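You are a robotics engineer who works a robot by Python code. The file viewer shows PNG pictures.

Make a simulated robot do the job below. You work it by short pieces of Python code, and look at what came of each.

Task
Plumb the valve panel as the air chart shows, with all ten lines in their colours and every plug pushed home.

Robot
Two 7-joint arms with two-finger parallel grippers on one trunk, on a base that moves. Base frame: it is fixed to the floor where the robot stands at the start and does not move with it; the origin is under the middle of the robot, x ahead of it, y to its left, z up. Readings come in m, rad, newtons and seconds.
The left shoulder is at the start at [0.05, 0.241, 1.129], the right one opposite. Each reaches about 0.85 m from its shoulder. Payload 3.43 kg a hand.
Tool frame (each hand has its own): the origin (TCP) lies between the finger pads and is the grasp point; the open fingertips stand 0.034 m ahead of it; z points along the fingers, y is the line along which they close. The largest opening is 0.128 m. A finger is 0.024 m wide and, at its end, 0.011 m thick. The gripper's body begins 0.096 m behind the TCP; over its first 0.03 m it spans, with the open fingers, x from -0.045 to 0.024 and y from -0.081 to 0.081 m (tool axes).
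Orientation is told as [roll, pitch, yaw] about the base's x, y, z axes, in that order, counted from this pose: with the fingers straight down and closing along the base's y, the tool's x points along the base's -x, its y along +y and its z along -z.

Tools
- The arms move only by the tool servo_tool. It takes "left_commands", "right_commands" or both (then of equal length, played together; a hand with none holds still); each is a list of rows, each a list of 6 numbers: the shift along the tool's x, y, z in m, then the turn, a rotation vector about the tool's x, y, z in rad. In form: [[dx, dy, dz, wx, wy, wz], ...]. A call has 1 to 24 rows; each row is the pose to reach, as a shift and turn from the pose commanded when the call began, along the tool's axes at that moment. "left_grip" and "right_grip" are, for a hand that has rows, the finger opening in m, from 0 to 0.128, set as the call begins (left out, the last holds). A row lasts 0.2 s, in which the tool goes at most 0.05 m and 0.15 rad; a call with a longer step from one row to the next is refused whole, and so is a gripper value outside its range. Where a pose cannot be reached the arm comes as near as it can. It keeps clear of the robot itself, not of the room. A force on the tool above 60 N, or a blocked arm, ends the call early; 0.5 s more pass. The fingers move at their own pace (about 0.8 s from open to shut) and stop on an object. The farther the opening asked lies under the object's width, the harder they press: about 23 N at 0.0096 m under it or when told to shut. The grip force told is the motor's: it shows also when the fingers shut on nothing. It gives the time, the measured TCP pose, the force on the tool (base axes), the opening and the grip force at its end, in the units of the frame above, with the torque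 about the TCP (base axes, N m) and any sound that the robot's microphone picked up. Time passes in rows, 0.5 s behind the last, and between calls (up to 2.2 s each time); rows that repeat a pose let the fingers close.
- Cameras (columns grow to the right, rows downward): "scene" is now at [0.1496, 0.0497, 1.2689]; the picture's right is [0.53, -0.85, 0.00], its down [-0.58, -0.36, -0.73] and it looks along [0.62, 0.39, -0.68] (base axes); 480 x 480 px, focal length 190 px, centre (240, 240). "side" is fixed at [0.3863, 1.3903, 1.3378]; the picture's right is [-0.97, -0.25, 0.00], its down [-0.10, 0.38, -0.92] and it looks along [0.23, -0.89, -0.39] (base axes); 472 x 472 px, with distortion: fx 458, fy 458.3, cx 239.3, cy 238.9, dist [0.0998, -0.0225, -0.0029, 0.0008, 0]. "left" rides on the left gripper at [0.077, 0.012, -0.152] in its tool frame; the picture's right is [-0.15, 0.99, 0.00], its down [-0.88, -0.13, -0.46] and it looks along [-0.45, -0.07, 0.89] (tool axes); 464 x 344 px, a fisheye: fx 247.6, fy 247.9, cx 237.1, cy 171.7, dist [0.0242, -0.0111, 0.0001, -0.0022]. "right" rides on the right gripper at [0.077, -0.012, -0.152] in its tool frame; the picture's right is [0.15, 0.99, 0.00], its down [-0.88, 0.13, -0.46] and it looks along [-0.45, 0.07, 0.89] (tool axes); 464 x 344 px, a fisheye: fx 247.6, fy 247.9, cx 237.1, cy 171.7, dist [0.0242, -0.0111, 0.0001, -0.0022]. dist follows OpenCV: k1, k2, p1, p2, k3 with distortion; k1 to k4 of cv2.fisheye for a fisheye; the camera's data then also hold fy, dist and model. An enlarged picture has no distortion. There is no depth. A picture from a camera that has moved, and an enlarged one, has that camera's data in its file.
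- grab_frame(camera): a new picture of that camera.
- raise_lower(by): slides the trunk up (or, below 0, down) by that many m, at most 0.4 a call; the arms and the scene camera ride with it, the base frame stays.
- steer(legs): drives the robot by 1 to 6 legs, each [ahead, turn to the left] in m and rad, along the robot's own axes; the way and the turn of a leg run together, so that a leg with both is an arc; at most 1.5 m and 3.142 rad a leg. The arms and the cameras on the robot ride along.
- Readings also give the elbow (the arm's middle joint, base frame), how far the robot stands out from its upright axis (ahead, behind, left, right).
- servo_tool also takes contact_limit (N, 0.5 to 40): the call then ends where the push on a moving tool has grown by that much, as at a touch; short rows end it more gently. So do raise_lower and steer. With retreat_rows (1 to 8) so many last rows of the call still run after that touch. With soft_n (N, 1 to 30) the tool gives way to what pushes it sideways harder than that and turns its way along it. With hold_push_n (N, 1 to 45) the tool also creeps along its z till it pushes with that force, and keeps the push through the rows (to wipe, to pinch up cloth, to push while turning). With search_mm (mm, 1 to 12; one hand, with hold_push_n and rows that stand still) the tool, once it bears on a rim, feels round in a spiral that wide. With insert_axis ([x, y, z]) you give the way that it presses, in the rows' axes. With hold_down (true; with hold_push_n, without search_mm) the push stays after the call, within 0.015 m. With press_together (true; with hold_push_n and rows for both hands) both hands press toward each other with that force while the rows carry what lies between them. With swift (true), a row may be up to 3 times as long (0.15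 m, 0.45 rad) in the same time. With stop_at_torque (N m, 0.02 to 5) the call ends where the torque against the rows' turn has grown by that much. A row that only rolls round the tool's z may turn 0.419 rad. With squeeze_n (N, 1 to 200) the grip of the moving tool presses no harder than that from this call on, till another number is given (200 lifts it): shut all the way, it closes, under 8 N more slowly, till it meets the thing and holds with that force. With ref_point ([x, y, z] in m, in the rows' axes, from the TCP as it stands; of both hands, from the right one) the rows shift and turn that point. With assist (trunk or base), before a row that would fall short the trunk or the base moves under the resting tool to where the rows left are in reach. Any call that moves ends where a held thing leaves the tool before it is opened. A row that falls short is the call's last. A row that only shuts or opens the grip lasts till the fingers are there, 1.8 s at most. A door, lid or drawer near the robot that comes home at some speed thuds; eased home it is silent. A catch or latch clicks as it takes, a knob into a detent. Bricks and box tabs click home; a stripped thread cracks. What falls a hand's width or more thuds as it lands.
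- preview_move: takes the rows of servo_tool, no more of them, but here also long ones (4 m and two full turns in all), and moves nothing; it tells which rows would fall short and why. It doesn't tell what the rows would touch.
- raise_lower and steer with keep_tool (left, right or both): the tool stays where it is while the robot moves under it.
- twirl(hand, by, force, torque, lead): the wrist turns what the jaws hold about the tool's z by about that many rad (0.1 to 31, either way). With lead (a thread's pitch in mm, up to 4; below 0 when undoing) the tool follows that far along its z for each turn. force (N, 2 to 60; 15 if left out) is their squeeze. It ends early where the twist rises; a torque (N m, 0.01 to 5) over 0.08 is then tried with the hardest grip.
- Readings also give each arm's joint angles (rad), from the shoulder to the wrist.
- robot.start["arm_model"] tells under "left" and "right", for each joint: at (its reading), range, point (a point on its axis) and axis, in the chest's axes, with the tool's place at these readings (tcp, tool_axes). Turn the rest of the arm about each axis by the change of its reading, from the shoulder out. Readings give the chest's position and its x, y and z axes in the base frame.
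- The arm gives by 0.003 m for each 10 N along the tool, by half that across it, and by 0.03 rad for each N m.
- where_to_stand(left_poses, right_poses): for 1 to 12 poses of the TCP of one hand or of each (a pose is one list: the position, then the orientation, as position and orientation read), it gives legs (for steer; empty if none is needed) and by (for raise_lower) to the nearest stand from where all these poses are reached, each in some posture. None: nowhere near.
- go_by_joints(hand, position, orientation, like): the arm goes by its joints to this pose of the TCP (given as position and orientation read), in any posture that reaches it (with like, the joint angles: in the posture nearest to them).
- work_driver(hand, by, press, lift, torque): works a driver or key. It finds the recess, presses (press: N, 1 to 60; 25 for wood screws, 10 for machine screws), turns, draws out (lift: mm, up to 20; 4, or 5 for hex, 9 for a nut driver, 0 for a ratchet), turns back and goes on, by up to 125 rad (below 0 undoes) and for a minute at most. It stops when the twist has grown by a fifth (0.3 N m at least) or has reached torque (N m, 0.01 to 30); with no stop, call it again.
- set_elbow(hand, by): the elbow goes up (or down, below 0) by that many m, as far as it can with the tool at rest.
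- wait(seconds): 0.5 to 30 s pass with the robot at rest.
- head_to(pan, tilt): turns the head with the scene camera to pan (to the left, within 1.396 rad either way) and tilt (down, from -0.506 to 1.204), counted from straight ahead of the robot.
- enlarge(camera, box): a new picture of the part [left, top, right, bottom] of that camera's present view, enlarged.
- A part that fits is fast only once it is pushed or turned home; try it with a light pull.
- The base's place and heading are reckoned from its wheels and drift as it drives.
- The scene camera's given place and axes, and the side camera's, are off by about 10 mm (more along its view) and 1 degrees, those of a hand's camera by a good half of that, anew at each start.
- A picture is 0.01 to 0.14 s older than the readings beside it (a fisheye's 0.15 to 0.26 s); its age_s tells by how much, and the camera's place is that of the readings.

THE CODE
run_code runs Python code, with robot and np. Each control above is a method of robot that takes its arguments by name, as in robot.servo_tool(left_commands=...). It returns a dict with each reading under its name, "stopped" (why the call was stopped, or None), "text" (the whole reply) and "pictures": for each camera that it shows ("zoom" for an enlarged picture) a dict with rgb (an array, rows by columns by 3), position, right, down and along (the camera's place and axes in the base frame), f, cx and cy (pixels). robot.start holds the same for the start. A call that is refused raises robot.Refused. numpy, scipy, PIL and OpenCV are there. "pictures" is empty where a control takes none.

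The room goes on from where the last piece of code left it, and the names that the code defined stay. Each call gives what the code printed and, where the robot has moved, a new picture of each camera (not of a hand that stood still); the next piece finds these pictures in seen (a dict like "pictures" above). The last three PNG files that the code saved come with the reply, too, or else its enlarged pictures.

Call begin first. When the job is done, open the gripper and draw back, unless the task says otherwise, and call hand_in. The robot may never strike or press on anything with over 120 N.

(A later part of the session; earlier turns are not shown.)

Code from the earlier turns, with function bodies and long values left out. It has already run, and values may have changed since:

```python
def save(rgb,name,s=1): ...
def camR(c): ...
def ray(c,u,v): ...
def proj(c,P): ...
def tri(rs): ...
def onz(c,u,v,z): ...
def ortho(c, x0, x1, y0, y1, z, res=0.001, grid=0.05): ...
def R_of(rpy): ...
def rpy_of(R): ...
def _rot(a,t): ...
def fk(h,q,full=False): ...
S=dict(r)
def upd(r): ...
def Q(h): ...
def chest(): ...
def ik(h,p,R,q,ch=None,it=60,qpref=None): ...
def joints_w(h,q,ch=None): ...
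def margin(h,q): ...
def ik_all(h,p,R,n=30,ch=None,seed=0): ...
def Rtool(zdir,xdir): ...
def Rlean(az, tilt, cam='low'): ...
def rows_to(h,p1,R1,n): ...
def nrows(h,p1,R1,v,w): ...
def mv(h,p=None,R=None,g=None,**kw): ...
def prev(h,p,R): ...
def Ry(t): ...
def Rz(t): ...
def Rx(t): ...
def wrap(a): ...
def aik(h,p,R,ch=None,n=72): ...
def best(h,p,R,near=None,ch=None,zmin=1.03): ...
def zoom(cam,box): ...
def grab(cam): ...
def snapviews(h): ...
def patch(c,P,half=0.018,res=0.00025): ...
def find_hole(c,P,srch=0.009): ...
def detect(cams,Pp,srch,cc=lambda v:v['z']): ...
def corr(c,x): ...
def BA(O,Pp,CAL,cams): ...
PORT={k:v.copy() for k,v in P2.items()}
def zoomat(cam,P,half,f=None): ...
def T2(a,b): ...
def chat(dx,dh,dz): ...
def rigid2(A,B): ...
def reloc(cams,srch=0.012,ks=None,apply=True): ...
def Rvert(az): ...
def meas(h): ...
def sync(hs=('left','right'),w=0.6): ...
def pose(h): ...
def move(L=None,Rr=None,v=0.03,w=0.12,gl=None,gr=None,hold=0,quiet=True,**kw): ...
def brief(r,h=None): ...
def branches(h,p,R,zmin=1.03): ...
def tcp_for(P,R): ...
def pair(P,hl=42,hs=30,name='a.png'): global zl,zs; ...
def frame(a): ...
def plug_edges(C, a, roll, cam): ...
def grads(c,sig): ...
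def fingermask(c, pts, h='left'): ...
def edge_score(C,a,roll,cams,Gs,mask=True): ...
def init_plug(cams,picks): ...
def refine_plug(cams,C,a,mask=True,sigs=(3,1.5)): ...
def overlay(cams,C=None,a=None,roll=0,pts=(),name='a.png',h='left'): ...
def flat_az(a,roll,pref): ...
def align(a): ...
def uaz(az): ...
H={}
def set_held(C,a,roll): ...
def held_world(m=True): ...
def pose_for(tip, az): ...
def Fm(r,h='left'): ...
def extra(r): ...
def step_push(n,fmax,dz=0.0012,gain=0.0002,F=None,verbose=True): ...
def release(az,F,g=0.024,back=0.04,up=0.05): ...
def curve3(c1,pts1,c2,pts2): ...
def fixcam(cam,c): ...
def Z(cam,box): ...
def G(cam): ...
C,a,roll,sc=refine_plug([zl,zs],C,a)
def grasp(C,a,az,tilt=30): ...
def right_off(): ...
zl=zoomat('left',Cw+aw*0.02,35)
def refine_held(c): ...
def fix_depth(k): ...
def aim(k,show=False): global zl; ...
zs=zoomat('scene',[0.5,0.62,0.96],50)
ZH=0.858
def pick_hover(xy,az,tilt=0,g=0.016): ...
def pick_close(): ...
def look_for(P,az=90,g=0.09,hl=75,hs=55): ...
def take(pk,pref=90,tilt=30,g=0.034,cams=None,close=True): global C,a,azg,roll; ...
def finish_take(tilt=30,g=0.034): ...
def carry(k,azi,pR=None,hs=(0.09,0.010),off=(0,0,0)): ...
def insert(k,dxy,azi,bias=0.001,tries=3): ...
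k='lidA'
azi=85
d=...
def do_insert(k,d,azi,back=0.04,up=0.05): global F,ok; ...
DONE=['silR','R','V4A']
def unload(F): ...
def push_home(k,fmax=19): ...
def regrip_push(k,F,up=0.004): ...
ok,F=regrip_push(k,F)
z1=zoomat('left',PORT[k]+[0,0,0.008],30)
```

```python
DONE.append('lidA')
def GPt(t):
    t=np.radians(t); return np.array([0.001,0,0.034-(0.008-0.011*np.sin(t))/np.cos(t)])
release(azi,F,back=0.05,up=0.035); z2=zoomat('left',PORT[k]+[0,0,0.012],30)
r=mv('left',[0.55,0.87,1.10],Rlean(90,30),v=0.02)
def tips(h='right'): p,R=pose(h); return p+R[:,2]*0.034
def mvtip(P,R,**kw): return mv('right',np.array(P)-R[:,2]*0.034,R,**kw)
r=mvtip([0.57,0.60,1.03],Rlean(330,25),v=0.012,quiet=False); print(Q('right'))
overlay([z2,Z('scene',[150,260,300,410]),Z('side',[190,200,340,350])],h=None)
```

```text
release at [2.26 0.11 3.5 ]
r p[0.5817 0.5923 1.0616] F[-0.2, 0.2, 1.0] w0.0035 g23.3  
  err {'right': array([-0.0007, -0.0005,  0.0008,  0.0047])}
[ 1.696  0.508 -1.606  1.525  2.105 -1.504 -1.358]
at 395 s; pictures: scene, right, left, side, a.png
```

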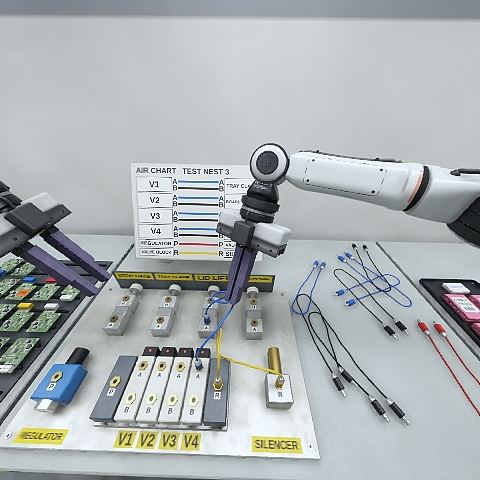

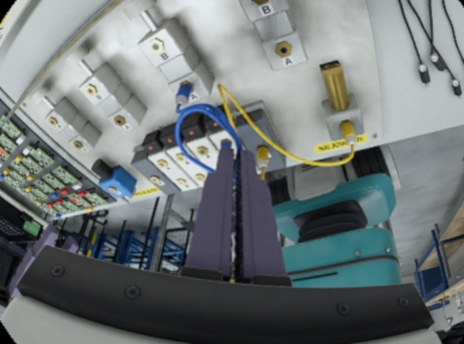

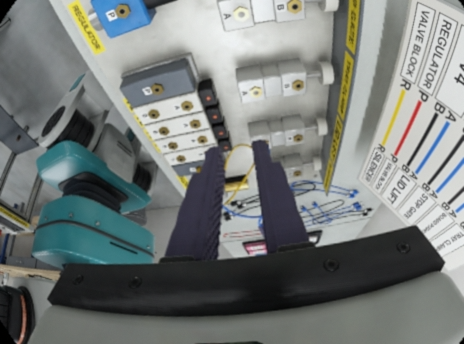

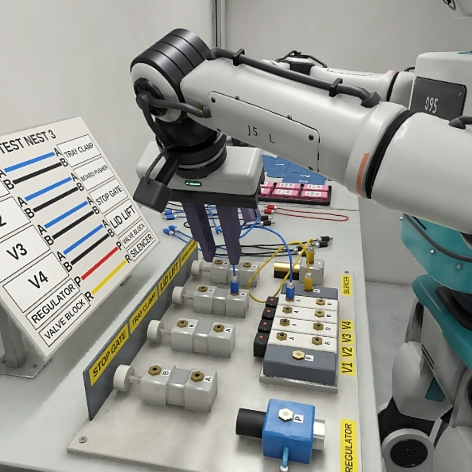

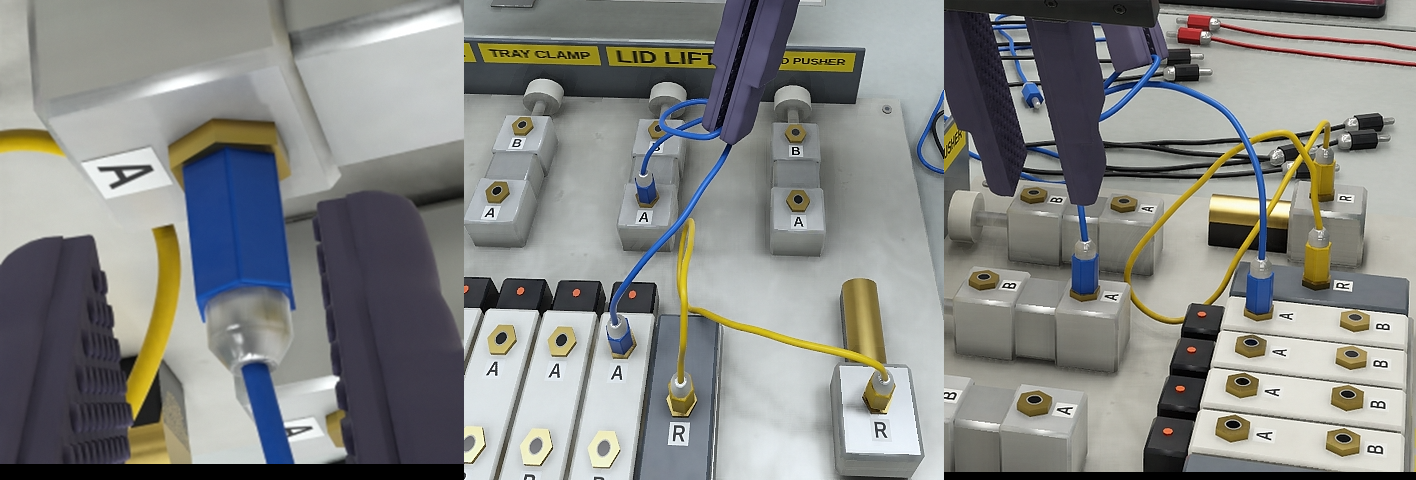

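```python
r=mv('right',g=0.03,hold=4)
p,R=pose('right'); r=mv('right',p-R[:,2]*0.10,R,v=0.012,quiet=False)
r=mv('right',[0.64,0.33,1.2],Rlean(260,10))
def panel_view(name='a.png'):
    f=G('scene'); overlay([zoomat('scene',[0.53,0.70,0.95],85,f),Z('side',[140,200,360,420])],h=None,name=name)
panel_view()
```

```text
r p[0.6181 0.573  1.1532] F[0.1, 0.5, -0.1] w0.0304 g0.0  
  err {'right': array([-0.0009,  0.0013,  0.0018,  0.0041])}
at 402 s; pictures: scene, right, side, a.png
```

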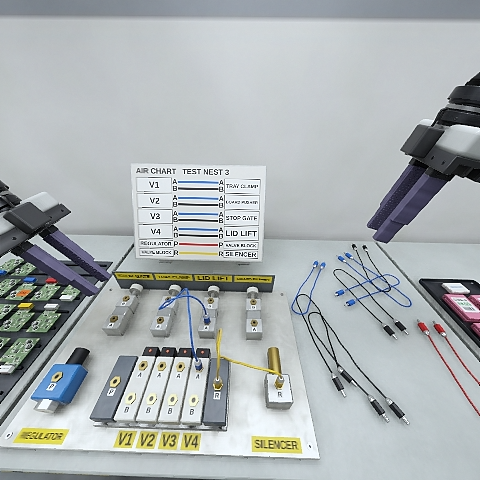

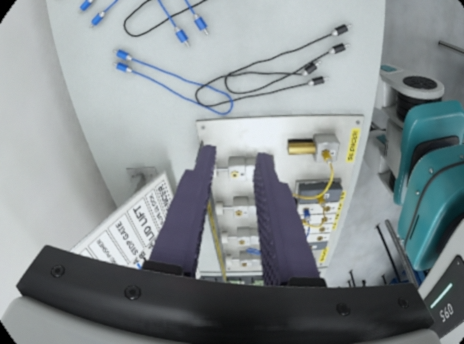

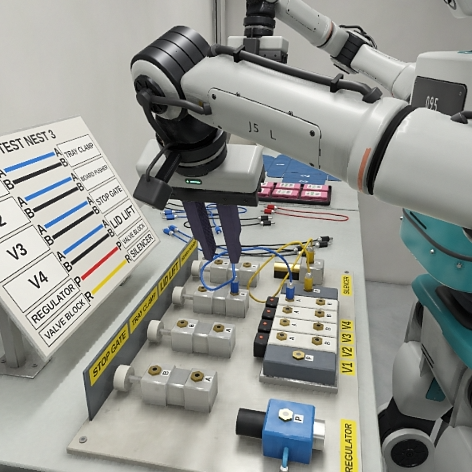

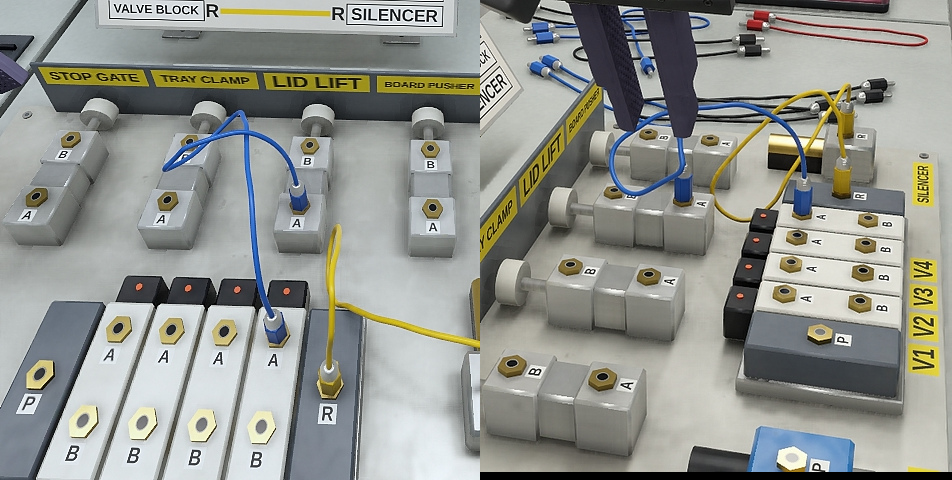

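```python
def survey(x0,x1,y0,y1,tl=0,res=0.0004):
    cx,cy=(x0+x1)/2,(y0+y1)/2
    R=Rlean(180,tl); r=mv('right',np.array([cx+0.03,cy,1.09])-R[:,2]*0.0-np.array([np.tan(np.radians(tl))*0.22,0,0]),R,g=0.128,hold=3)
    f=G('right'); z=zoomat('right',[cx,cy,ZH],100,f)
    save(ortho(z,x0,x1,y0,y1,ZH,res,0.02),'a.png')
survey(0.42,0.76,0.2,0.46)
```

```text
at 406 s; pictures: scene, right, side, a.png
```

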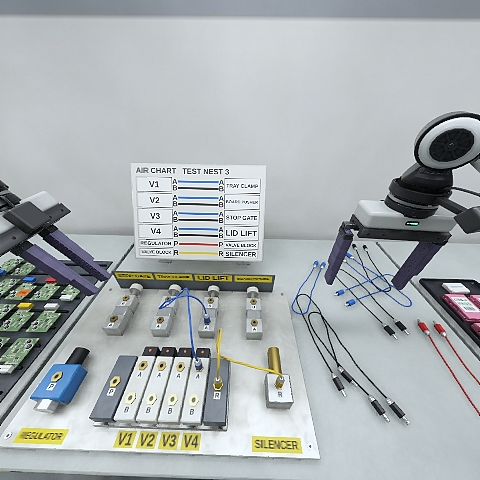

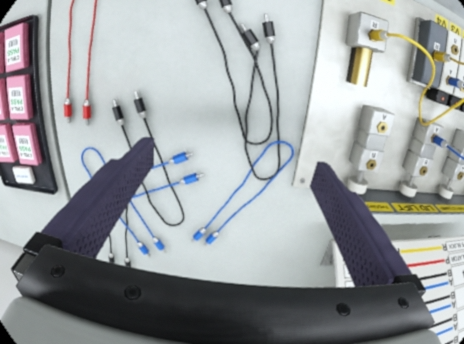

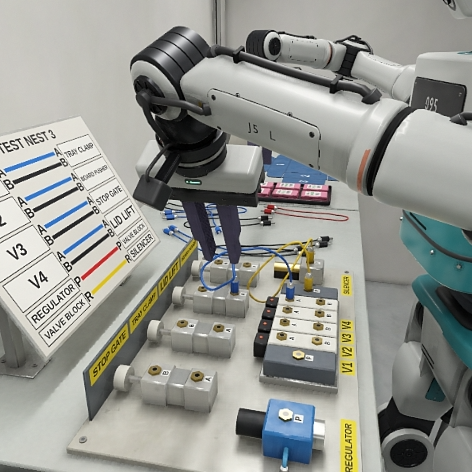

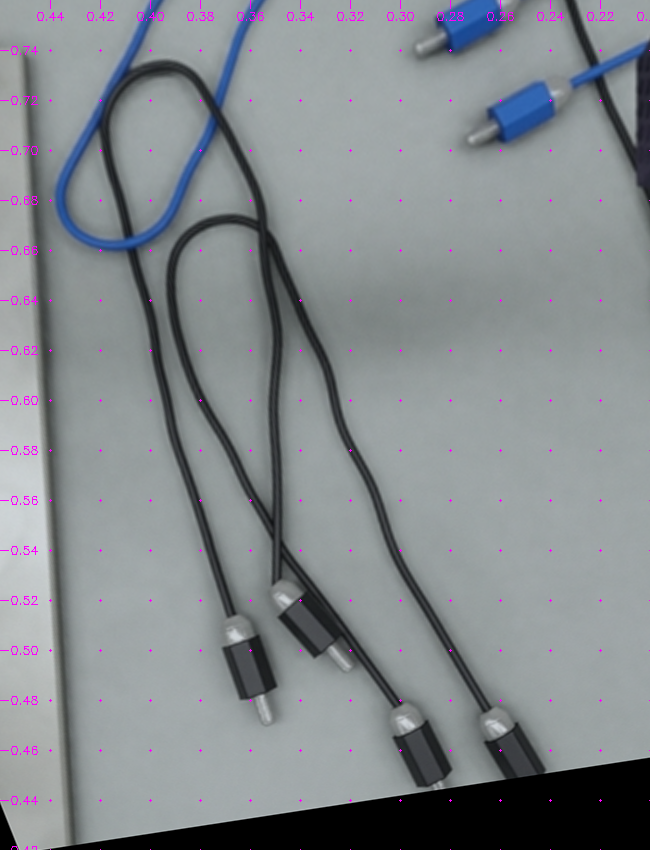

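```python
z=pick_hover((0.611,0.3525),180,g=0.013)
```

```text
[ 1.751  1.084 -2.075  1.983  1.51  -1.223  1.141]
at 408 s; pictures: scene, right, side, a.png
```

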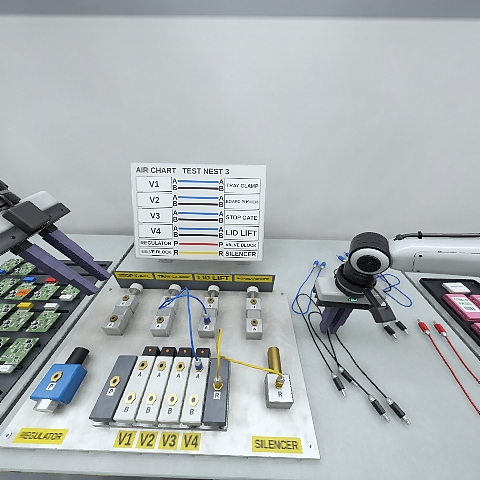

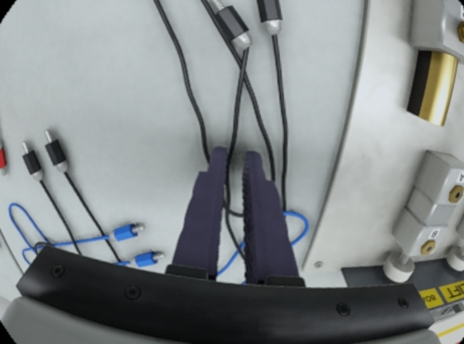

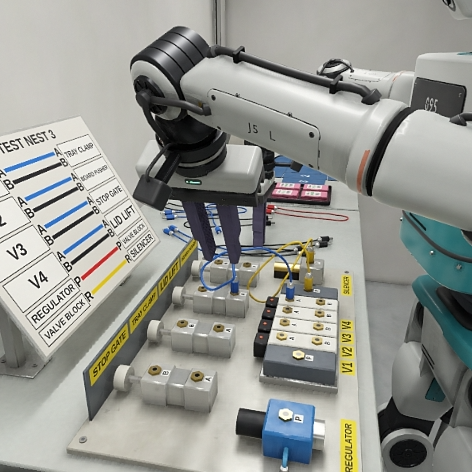

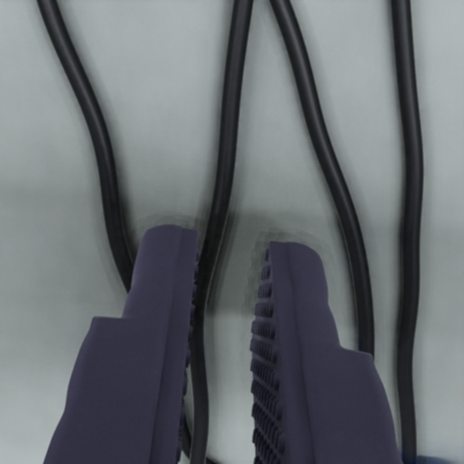

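```python
p,R=pose('right'); r=mv('right',p+[-0.008,-0.002,0],R,hold=1)
r=pick_close()
save(Z('right',[157,40,317,200])['rgb'],'a.png')
```

```text
r p[0.6031 0.3523 0.8945] F[0.2, 0.0, 0.7] w0.0132 g0.1 STOP:stopped in row 7 (right hand): the force on the tool changed by as much as was asked; the commanded pose now lies on the row's line, as far along as the tool got ["stopped in row 7 (right hand): the force on the tool changed by as much as was asked; the commanded pose now lies on the row's line, as far along as the tool got"]
  err {'right': array([0.0001, 0.0018, 0.0079, 0.0047])}
r p[0.6037 0.3517 0.8959] F[0.3, 0.1, 0.9] w0.0034 g22.8  ['right_mean force: [0.08, 0.1, -0.03]']
r p[0.6022 0.352  0.9455] F[-0.4, -0.3, 0.8] w0.0034 g22.4
at 415 s; pictures: scene, right, side, a.png
```

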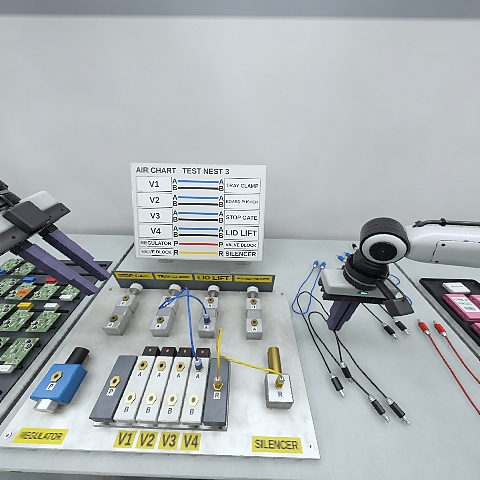

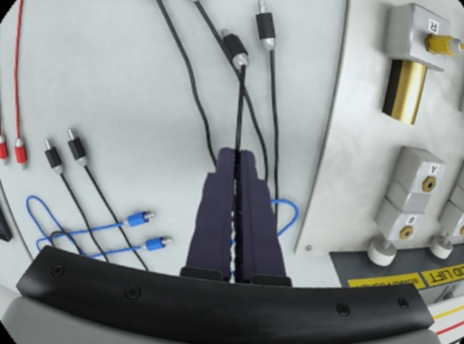

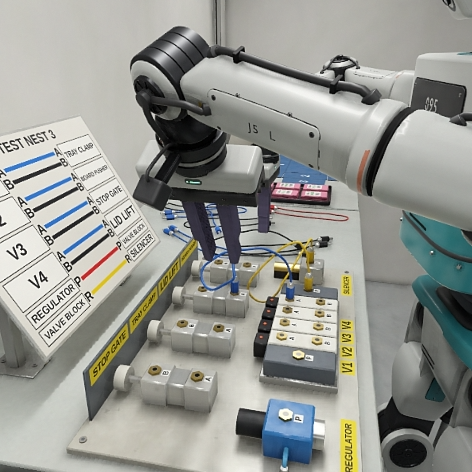

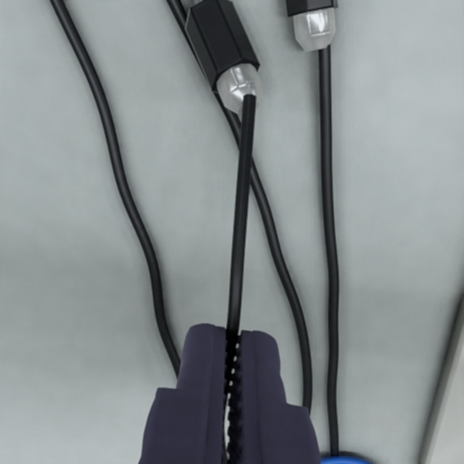

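```python
def lift(path,box=[260,220,460,450]):
    ims=[]
    for p,az,tl in path:
        r=mv('right',p,Rlean(az,tl),v=0.012,w=0.08); brief(r,'right')
        ims.append(Z('scene',box))
        if r['stopped'] or r['short']: break
    overlay(ims[-3:],h=None)
lift([([0.68,0.37,1.05],200,10),([0.73,0.38,1.18],220,25),([0.72,0.39,1.30],235,35),([0.68,0.41,1.44],249,50)])
```

```text
r p[0.6795 0.3697 1.0514] F[-0.3, -0.4, 0.4] w0.0034 g23.3  
r p[0.7301 0.3802 1.1829] F[-0.3, 0.3, -0.4] w0.0034 g22.8  
r p[0.7184 0.3893 1.3014] F[-0.2, -0.1, -0.2] w0.0034 g22.7  
r p[0.6762 0.4084 1.4416] F[-0.7, 0.1, 0.1] w0.0034 g23.1
at 427 s; pictures: scene, right, side, a.png
```

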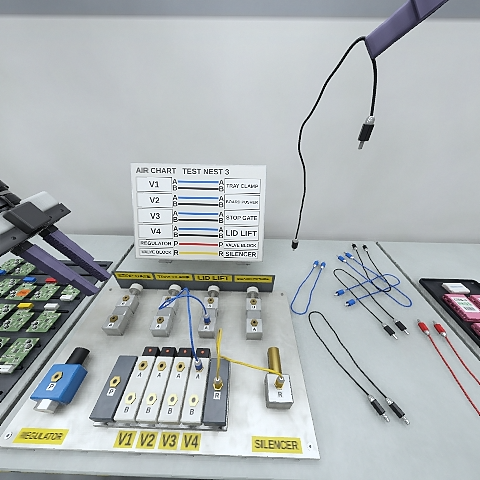

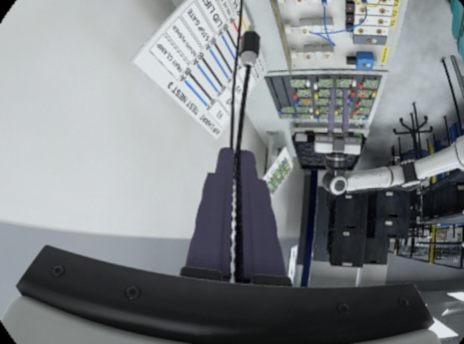

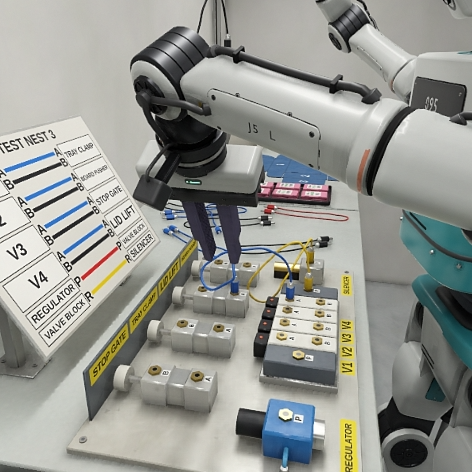

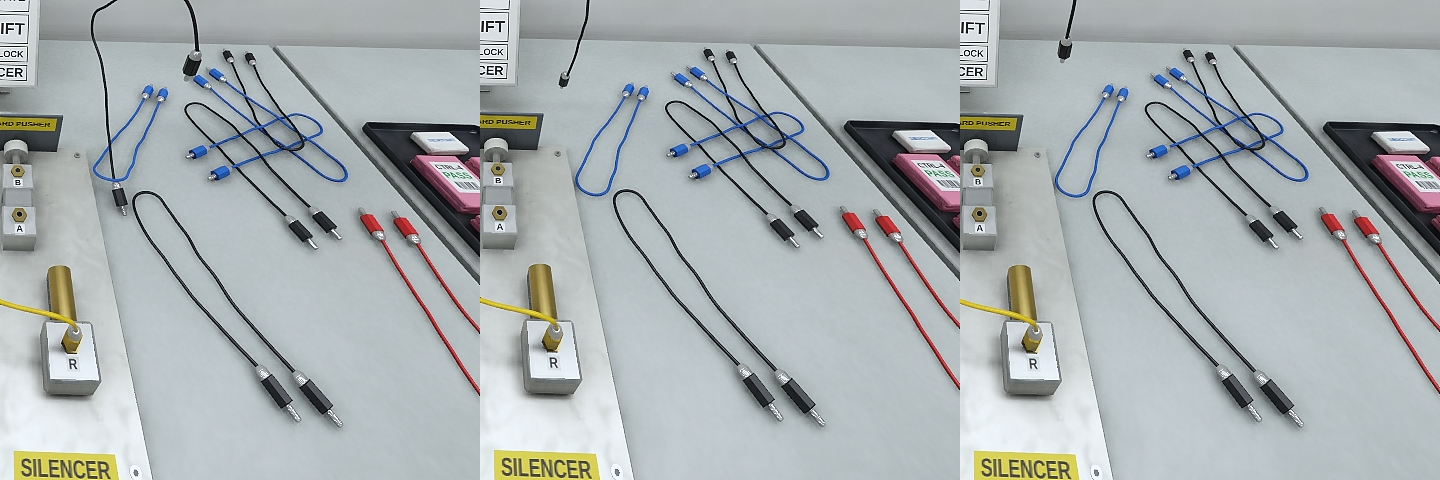

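```python
r=mv('right',[0.55,0.52,1.46],Rlean(249,50),v=0.01); print(Q('right'))
upd(robot.wait(seconds=1.5))
look_for([0.578,0.59,1.09])
```

```text
[ 2.471  0.869 -1.377  1.646  2.241 -1.436  0.166]
l p[0.5784 0.6733 1.1638] F[0.0, 0.0, -0.8] w0.0902 g0.0  ['left_mean force: [0.02, -0.46, 0.11]']
  err {'left': array([0.0004, 0.0028, 0.007 , 0.0102])}
at 438 s; pictures: scene, right, left, side, a.png
```

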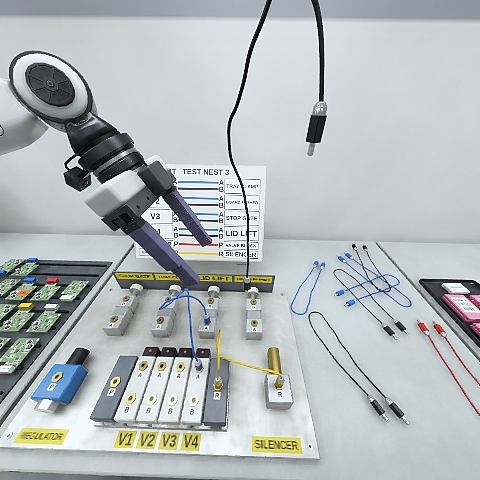

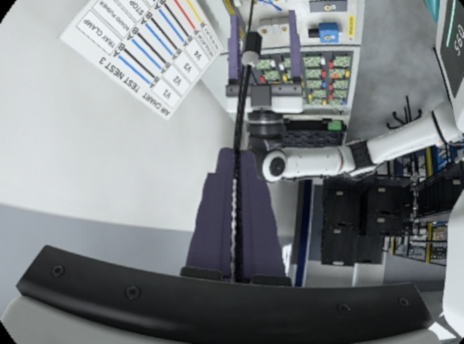

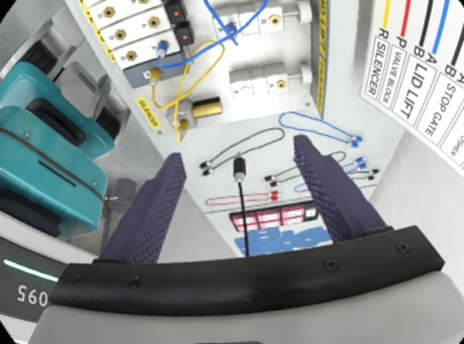

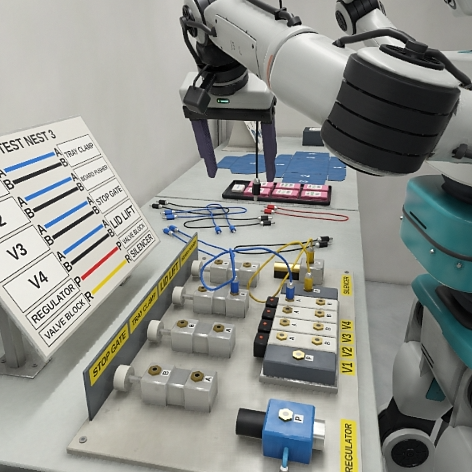

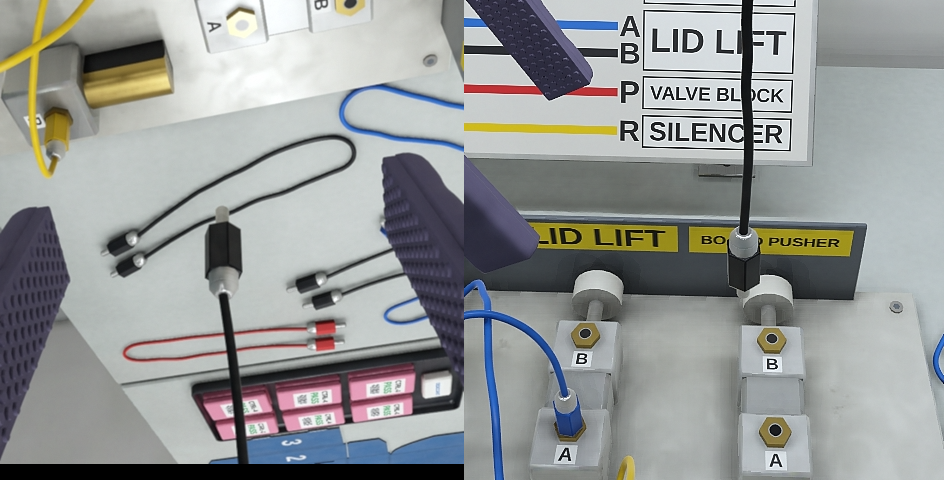

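```python
sync(w=0.5); GP=GPt(30); print(GP)
got=take((((222,211),(225,291)),((743,295),(744,233))),pref=85)
print(pose('right')[0]-C)
```

```text
[0.001  0.     0.0311]
L 0.0421 [0.5728 0.572  1.0851] [ 0.0543 -0.31    1.3367] [ 0.0415 -0.0269 -0.9988] sc 10.8
az 66.42290935317446
[0.5736 0.5737 1.0845] [ 0.8032  1.7208 -0.5741] [ 0.0137 -0.0335 -0.9993] sc 5.6 az 46.042546567590506
not closed
[-0.026  -0.0555  0.3759]
at 442 s; pictures: scene, left, side, a.png
```

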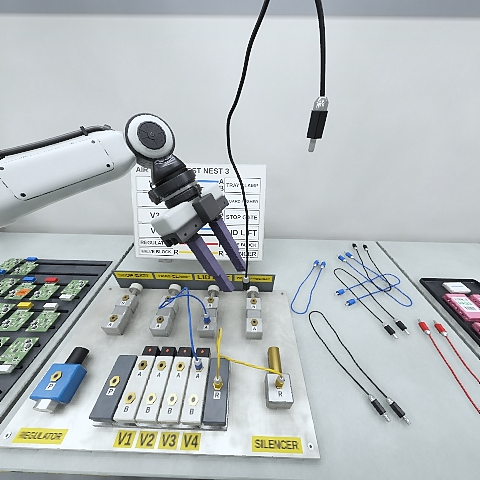

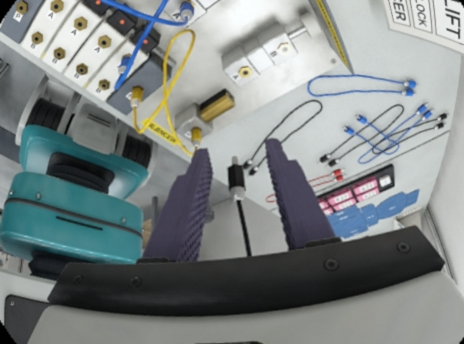

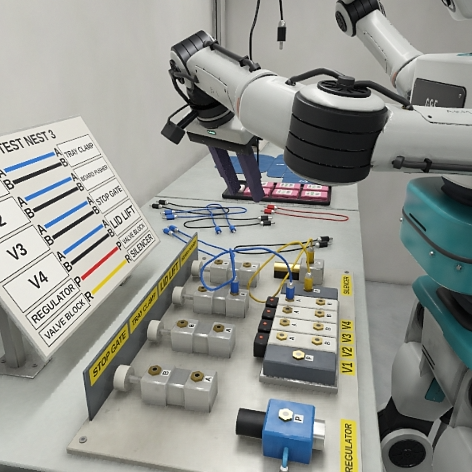

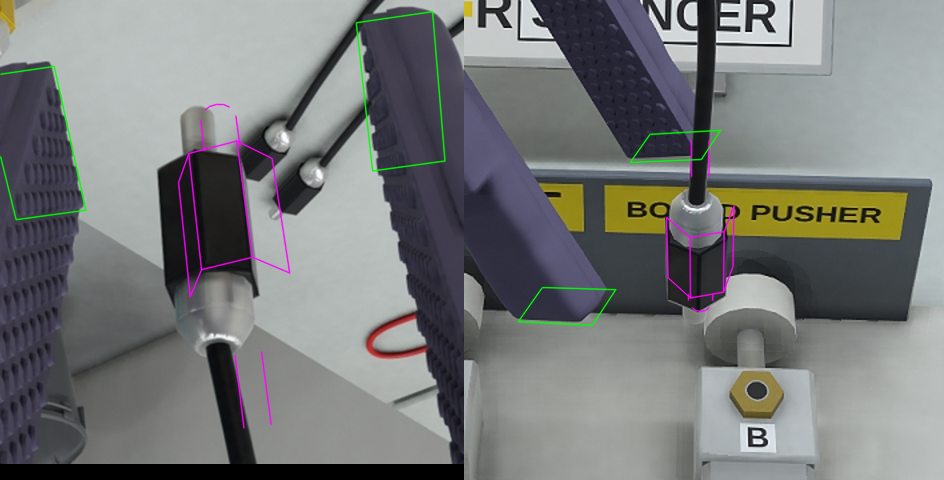

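```python
def coarse(cams,C,a,roll,rng=0.009,st=0.0015):
    # independent 2-D search in each view, then triangulate
    rs=[]
    for c in cams:
        Gs=[grads(c,3)]; best_=(-1,None)
        for i in np.arange(-rng,rng+1e-9,st):
            for j in np.arange(-rng,rng+1e-9,st):
                d=C-c['position']; d/=np.linalg.norm(d); e1=np.cross(c['down'],d); e1/=np.linalg.norm(e1); e2=np.cross(d,e1)
                Cn=C+e1*i+e2*j; s=edge_score(Cn,a,roll,[c],Gs,mask=False)
                if s>best_[0]: best_=(s,Cn)
        d=best_[1]-c['position']; rs.append((c['position'],d/np.linalg.norm(d)))
    return tri(rs)
def remeasure(search=False):
    global C,a,roll
    pair(C); C0=C; C1,a1,roll1,sc=refine_plug([zl,zs],C,a)
    if sc<9 or search:
        Cc,e=coarse([zl,zs],C,a,roll); o=refine_plug([zl,zs],Cc,a)
        if o[3]>sc: C1,a1,roll1,sc=o
    print(C1,np.round((C1-C0)*1000,1),a1,'sc %.1f'%sc,'az %.0f'%flat_az(a1,roll1,azg))
    overlay([zl,zs],C1,a1,roll1)
    if sc>8: C,a,roll=C1,a1,roll1
    return sc,np.linalg.norm(C1-C0)
def take(pk,pref=90,tilt=30,g=0.034,cams=None,close=True):
    global C,a,roll,azg,GP
    cams=cams or [zl,zs]; GP=GPt(tilt); sync(w=0)
    pk=[pk[0],tuple((u-464,v) for u,v in pk[1])]
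    C,a,L=init_plug(cams,pk); C1,a,roll,sc=refine_plug(cams,C,a); print('L %.4f'%L,C1,np.round((C1-C)*1000,1),a,'sc %.1f'%sc); C=C1
    azg=flat_az(a,roll,pref); Rg=align(a)@Rlean(azg,tilt); print('az %.0f'%azg)
    r=mv('left',tcp_for(C+uaz(azg)*0.06+[0,0,0.01],Rg),Rg,g=g+0.01,v=0.015,w=0.1)
    r=mv('left',tcp_for(C+uaz(azg)*0.028,Rg),Rg,v=0.012,hold=2)
    return settle_take(tilt,g,close)
def settle_take(tilt=30,g=0.034,close=True):
    global azg
    for i in range(4):
        upd(robot.wait(seconds=0.5 if i==0 else 1.3)); sc,mvd=remeasure()
        if sc>8 and mvd<0.0017: break
    else: print('not closed'); return False
    if not close: return False
    azg=flat_az(a,roll,azg); finish_take(tilt,g); print('right-plug',pose('right')[0]-C); return True
C=np.array([0.5728,0.572,1.0851]); roll=np.radians(-(66.4-90-30)); azg=66
got=settle_take()
```

```text
[0.5694 0.5742 1.0846] [-3.4  2.2 -0.5] [ 0.0221 -0.0181 -0.9996] sc 9.8 az 66
[0.5692 0.5744 1.0846] [-0.2  0.2 -0. ] [ 0.0212 -0.0181 -0.9996] sc 9.8 az 66
grip 0.0129 22.9 [-0.02 -0.12 -0.13]
{'C': array([0.0029, 0.    , 0.0315]), 'a': array([ 0.5041, -0.0017,  0.8637])}
in-hand [ 0.9343  1.6696 -0.1321]
right-plug [-0.0216 -0.0562  0.3758]
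at 448 s; pictures: scene, left, side, a.png, b.png
```

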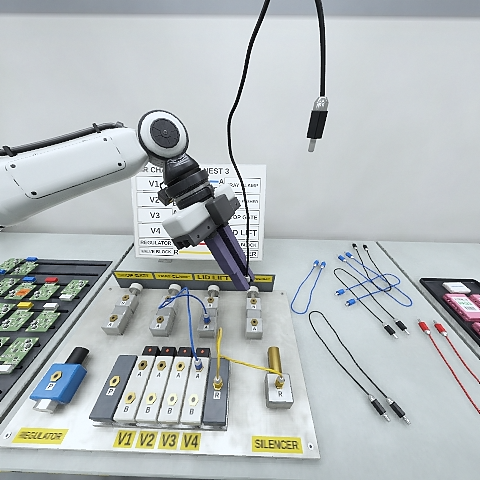

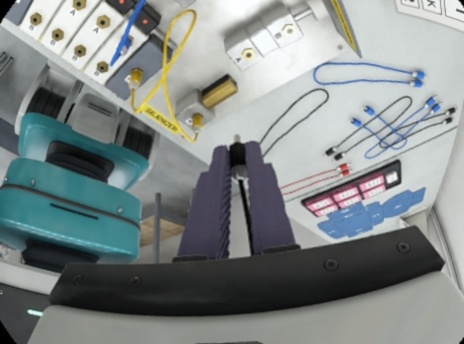

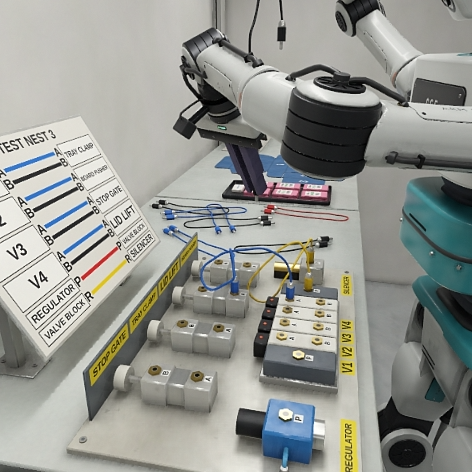

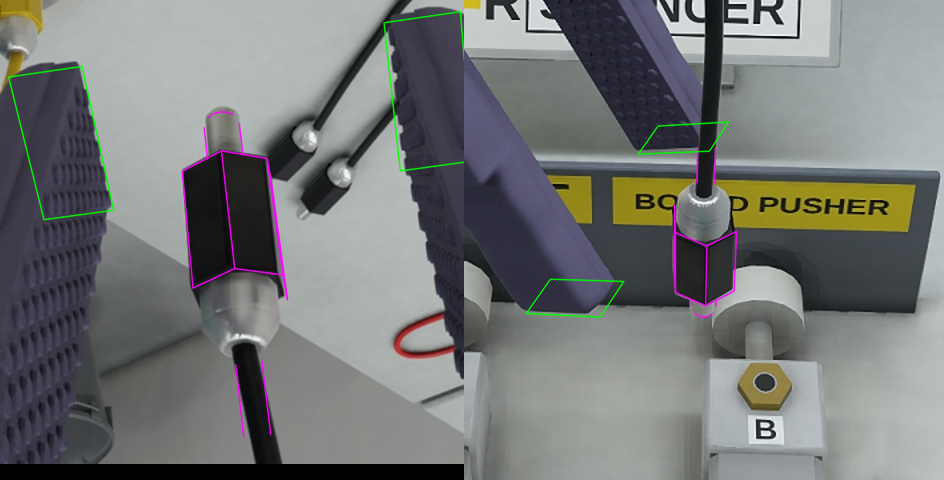

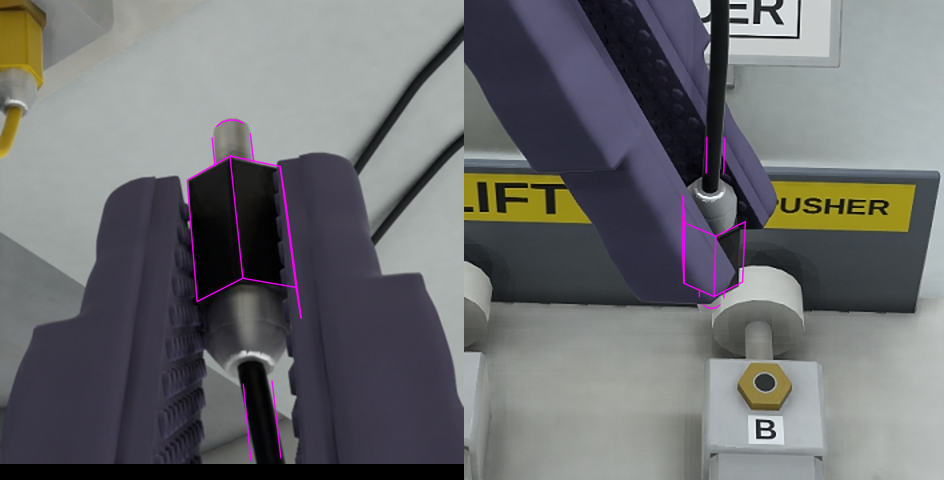

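```python
def commit_held():
    Cw,aw=held_world(); c=zoomat('left',Cw,42); Cw,aw,rl,x=refine_held(c); pm,Rm=meas('left')
    Ct=(Cw-pm)@Rm; Ct[1]=0; H['C']=Ct; print('held',H['C'],'corner margin %.1f mm'%(1000*(0.011-np.array([0.012-Ct[0],0,0.034-Ct[2]])@H['a'])))
commit_held()
k='V4B'; azi=78
if carry(k,azi,([0.54,0.60,1.27],Rlean(255,50))):
    d,okh=aim(k,True)
print(Q('left'))
```

```text
held [0.0013 0.     0.0309] corner margin 2.9 mm
l p[0.4318 0.6706 0.9688] F[0.5, -1.6, 0.2] w0.0129 g22.9 | r p[0.5391 0.5948 1.2711] F[-0.3, 0.1, 0.1] w0.0034 g23.2  ['left_mean force: [0.01, -0.07, 0.11]', 'right_mean force: [0.2, 0.17, -0.48]']
aim V4B fit [ 1.1  0.3 -0.7] hole-map [ 0.8 -2.1  0. ] hole-tip [-0.1  2.1 -6.5]
[ 1.414  0.799 -1.597  2.159  1.754 -1.107 -0.759]
at 453 s; pictures: scene, right, left, side, a.png
```

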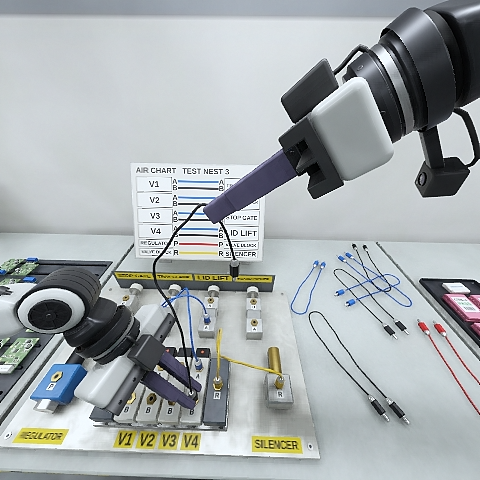

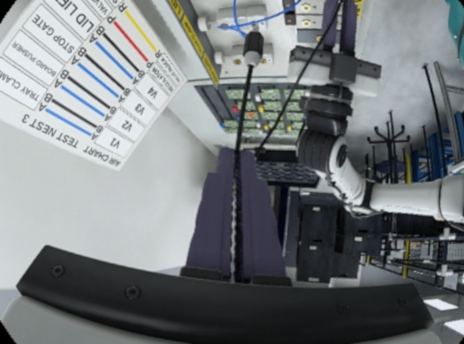

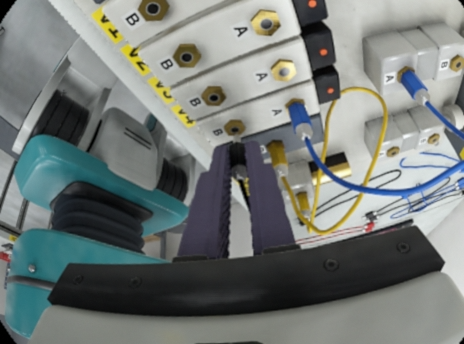

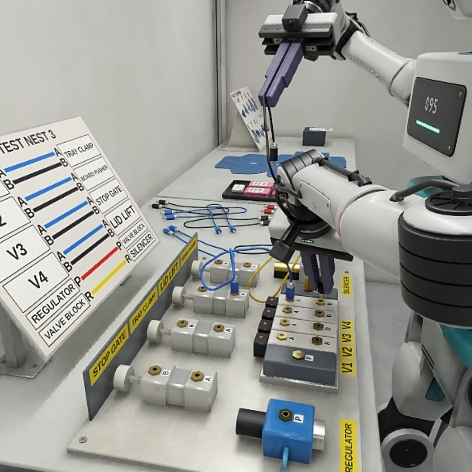

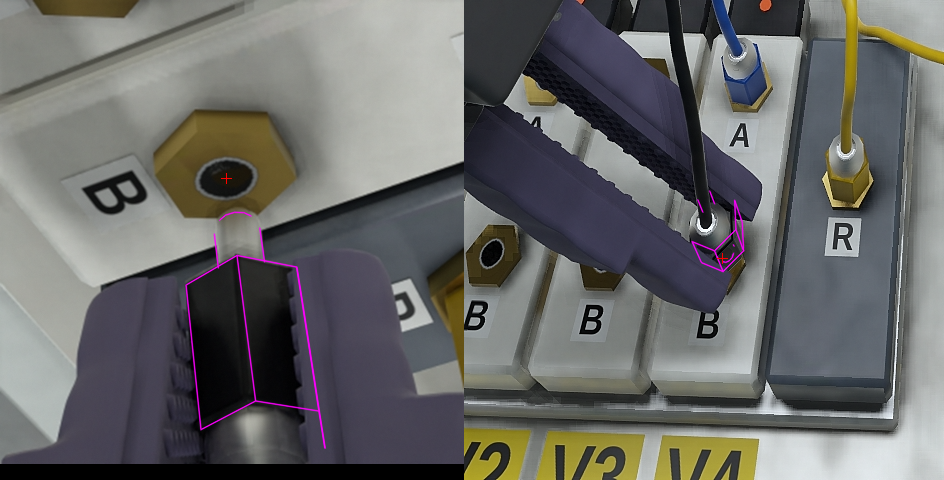

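```python
if do_insert(k,d,azi):
    r=mv('left',[0.47,0.80,1.10],Rlean(85,30),v=0.02)
    r=mv('right',[0.62,0.62,1.24],Rlean(255,75),v=0.012,w=0.08,quiet=False); print(Q('right'))
    r=mv('left',[0.63,0.78,1.16],Rlean(85,30),v=0.02)
    upd(robot.wait(seconds=1))
    import shutil; shutil.copy('a.png','c.png')
    look_for([0.622,0.635,1.13],az=80,g=0.06)
```

```text
-4.7:0,0,0 -1.5:0,0,0 -1.0:-2,2,2 0.2:-1,1,3 1.1:-1,0,4 3.0:-2,0,4 4.1:-1,1,5 4.5:-1,1,7 4.7:-2,2,10 5.0:-2,0,11 5.8:1,0,13 8.3:1,-1,10 10.3:0,2,11*['heard: snap'] 10.4:0,1,14 10.5:-2,1,18
snap True tip-port [  0.6   0.8 -10.5]
release at [ 2.85 -3.84  0.91]
l p[0.4695 0.7943 1.0965] F[0.5, 0.3, -0.8] w0.0236 g0.0  
  err {'left': array([-0.0005, -0.0057, -0.0035,  0.0073])}
r p[0.6197 0.6159 1.2418] F[0.0, -0.8, -2.1] w0.0034 g22.8  
  err {'right': array([-0.0003, -0.0041,  0.0018,  0.0071])}
[ 1.824  1.072 -1.606  2.173  1.621 -0.354  0.164]
at 479 s; pictures: scene, right, left, side, c.png, a.png
```

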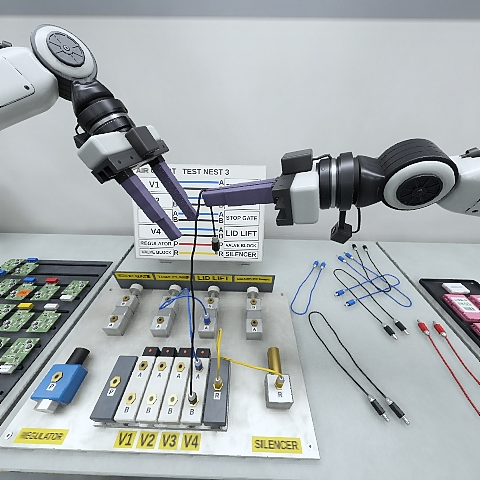

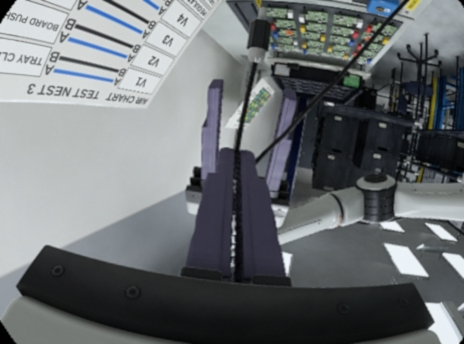

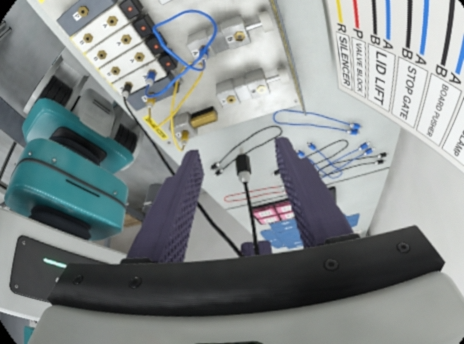

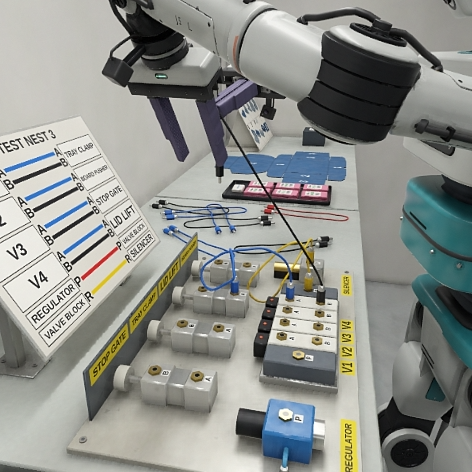

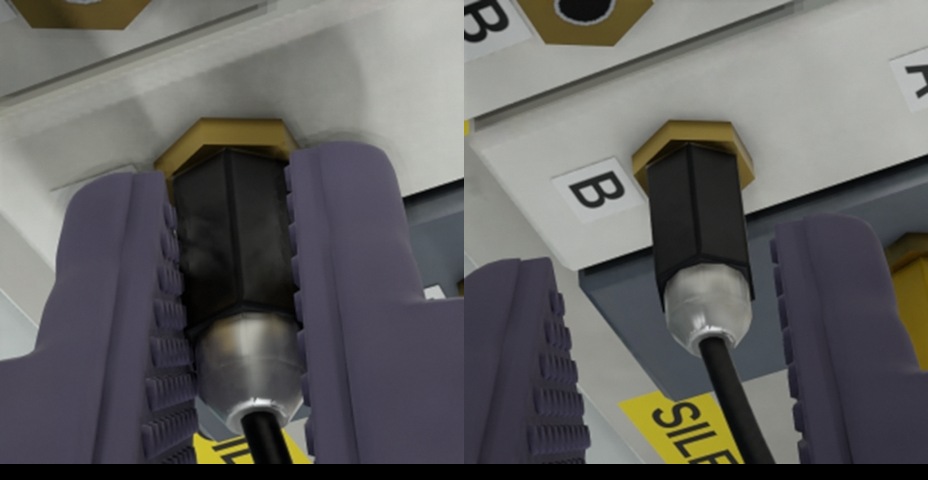

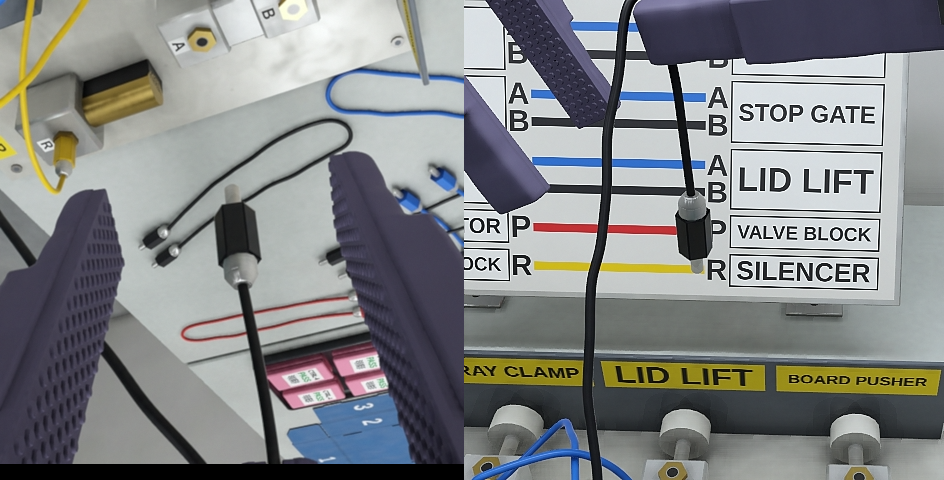

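```python
def take(pk,pref=90,tilt=30,g=0.034,cams=None,close=True,shift=None):
    global C,a,roll,azg,GP
    cams=cams or [zl,zs]; GP=GPt(tilt)
    pk=[pk[0],tuple((u-464,v) for u,v in pk[1])]
    C,a,L=init_plug(cams,pk); C1,a,roll,sc=refine_plug(cams,C,a); print('L %.4f'%L,C1,np.round((C1-C)*1000,1),a,'sc %.1f'%sc); C=C1
    sync(w=0.5); print('right force',Fm(S,'right'))
    if shift is not None: mv('right',pose('right')[0]+shift,None,v=0.008); C=C+shift
    azg=flat_az(a,roll,pref); Rg=align(a)@Rlean(azg,tilt); print('az %.0f'%azg)
    r=mv('left',tcp_for(C+uaz(azg)*0.06+[0,0,0.01],Rg),Rg,g=g+0.01,v=0.015,w=0.1)
    r=mv('left',tcp_for(C+uaz(azg)*0.028,Rg),Rg,v=0.012,hold=2)
    ok=settle_take(tilt,g,close)
    if ok: commit_held()
    return ok
got=take((((232,188),(243,285)),((698,269),(690,196))),pref=80,tilt=35,shift=np.array([-0.005,0,-0.02]))
```

```text
L 0.0436 [0.6243 0.6394 1.1343] [0.1 0.  0.7] [-0.0154 -0.0054 -0.9999] sc 10.8
right force [-0.39  0.21 -0.9 ]
az 107
[0.6188 0.6404 1.1139] [-0.5  0.9 -0.3] [ 0.0095 -0.0216 -0.9997] sc 9.0 az 105
grip 0.0128 22.4 [ 0.02 -0.06 -0.08]
{'C': array([0.0007, 0.    , 0.0299]), 'a': array([0.5718, 0.0029, 0.8204])}
in-hand [ 0.6911 -0.5909 -1.1038]
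right-plug [-0.004  -0.0244  0.108 ]
held [0.0013 0.     0.0302] corner margin 1.7 mm
at 487 s; pictures: scene, right, left, side, a.png, b.png
```

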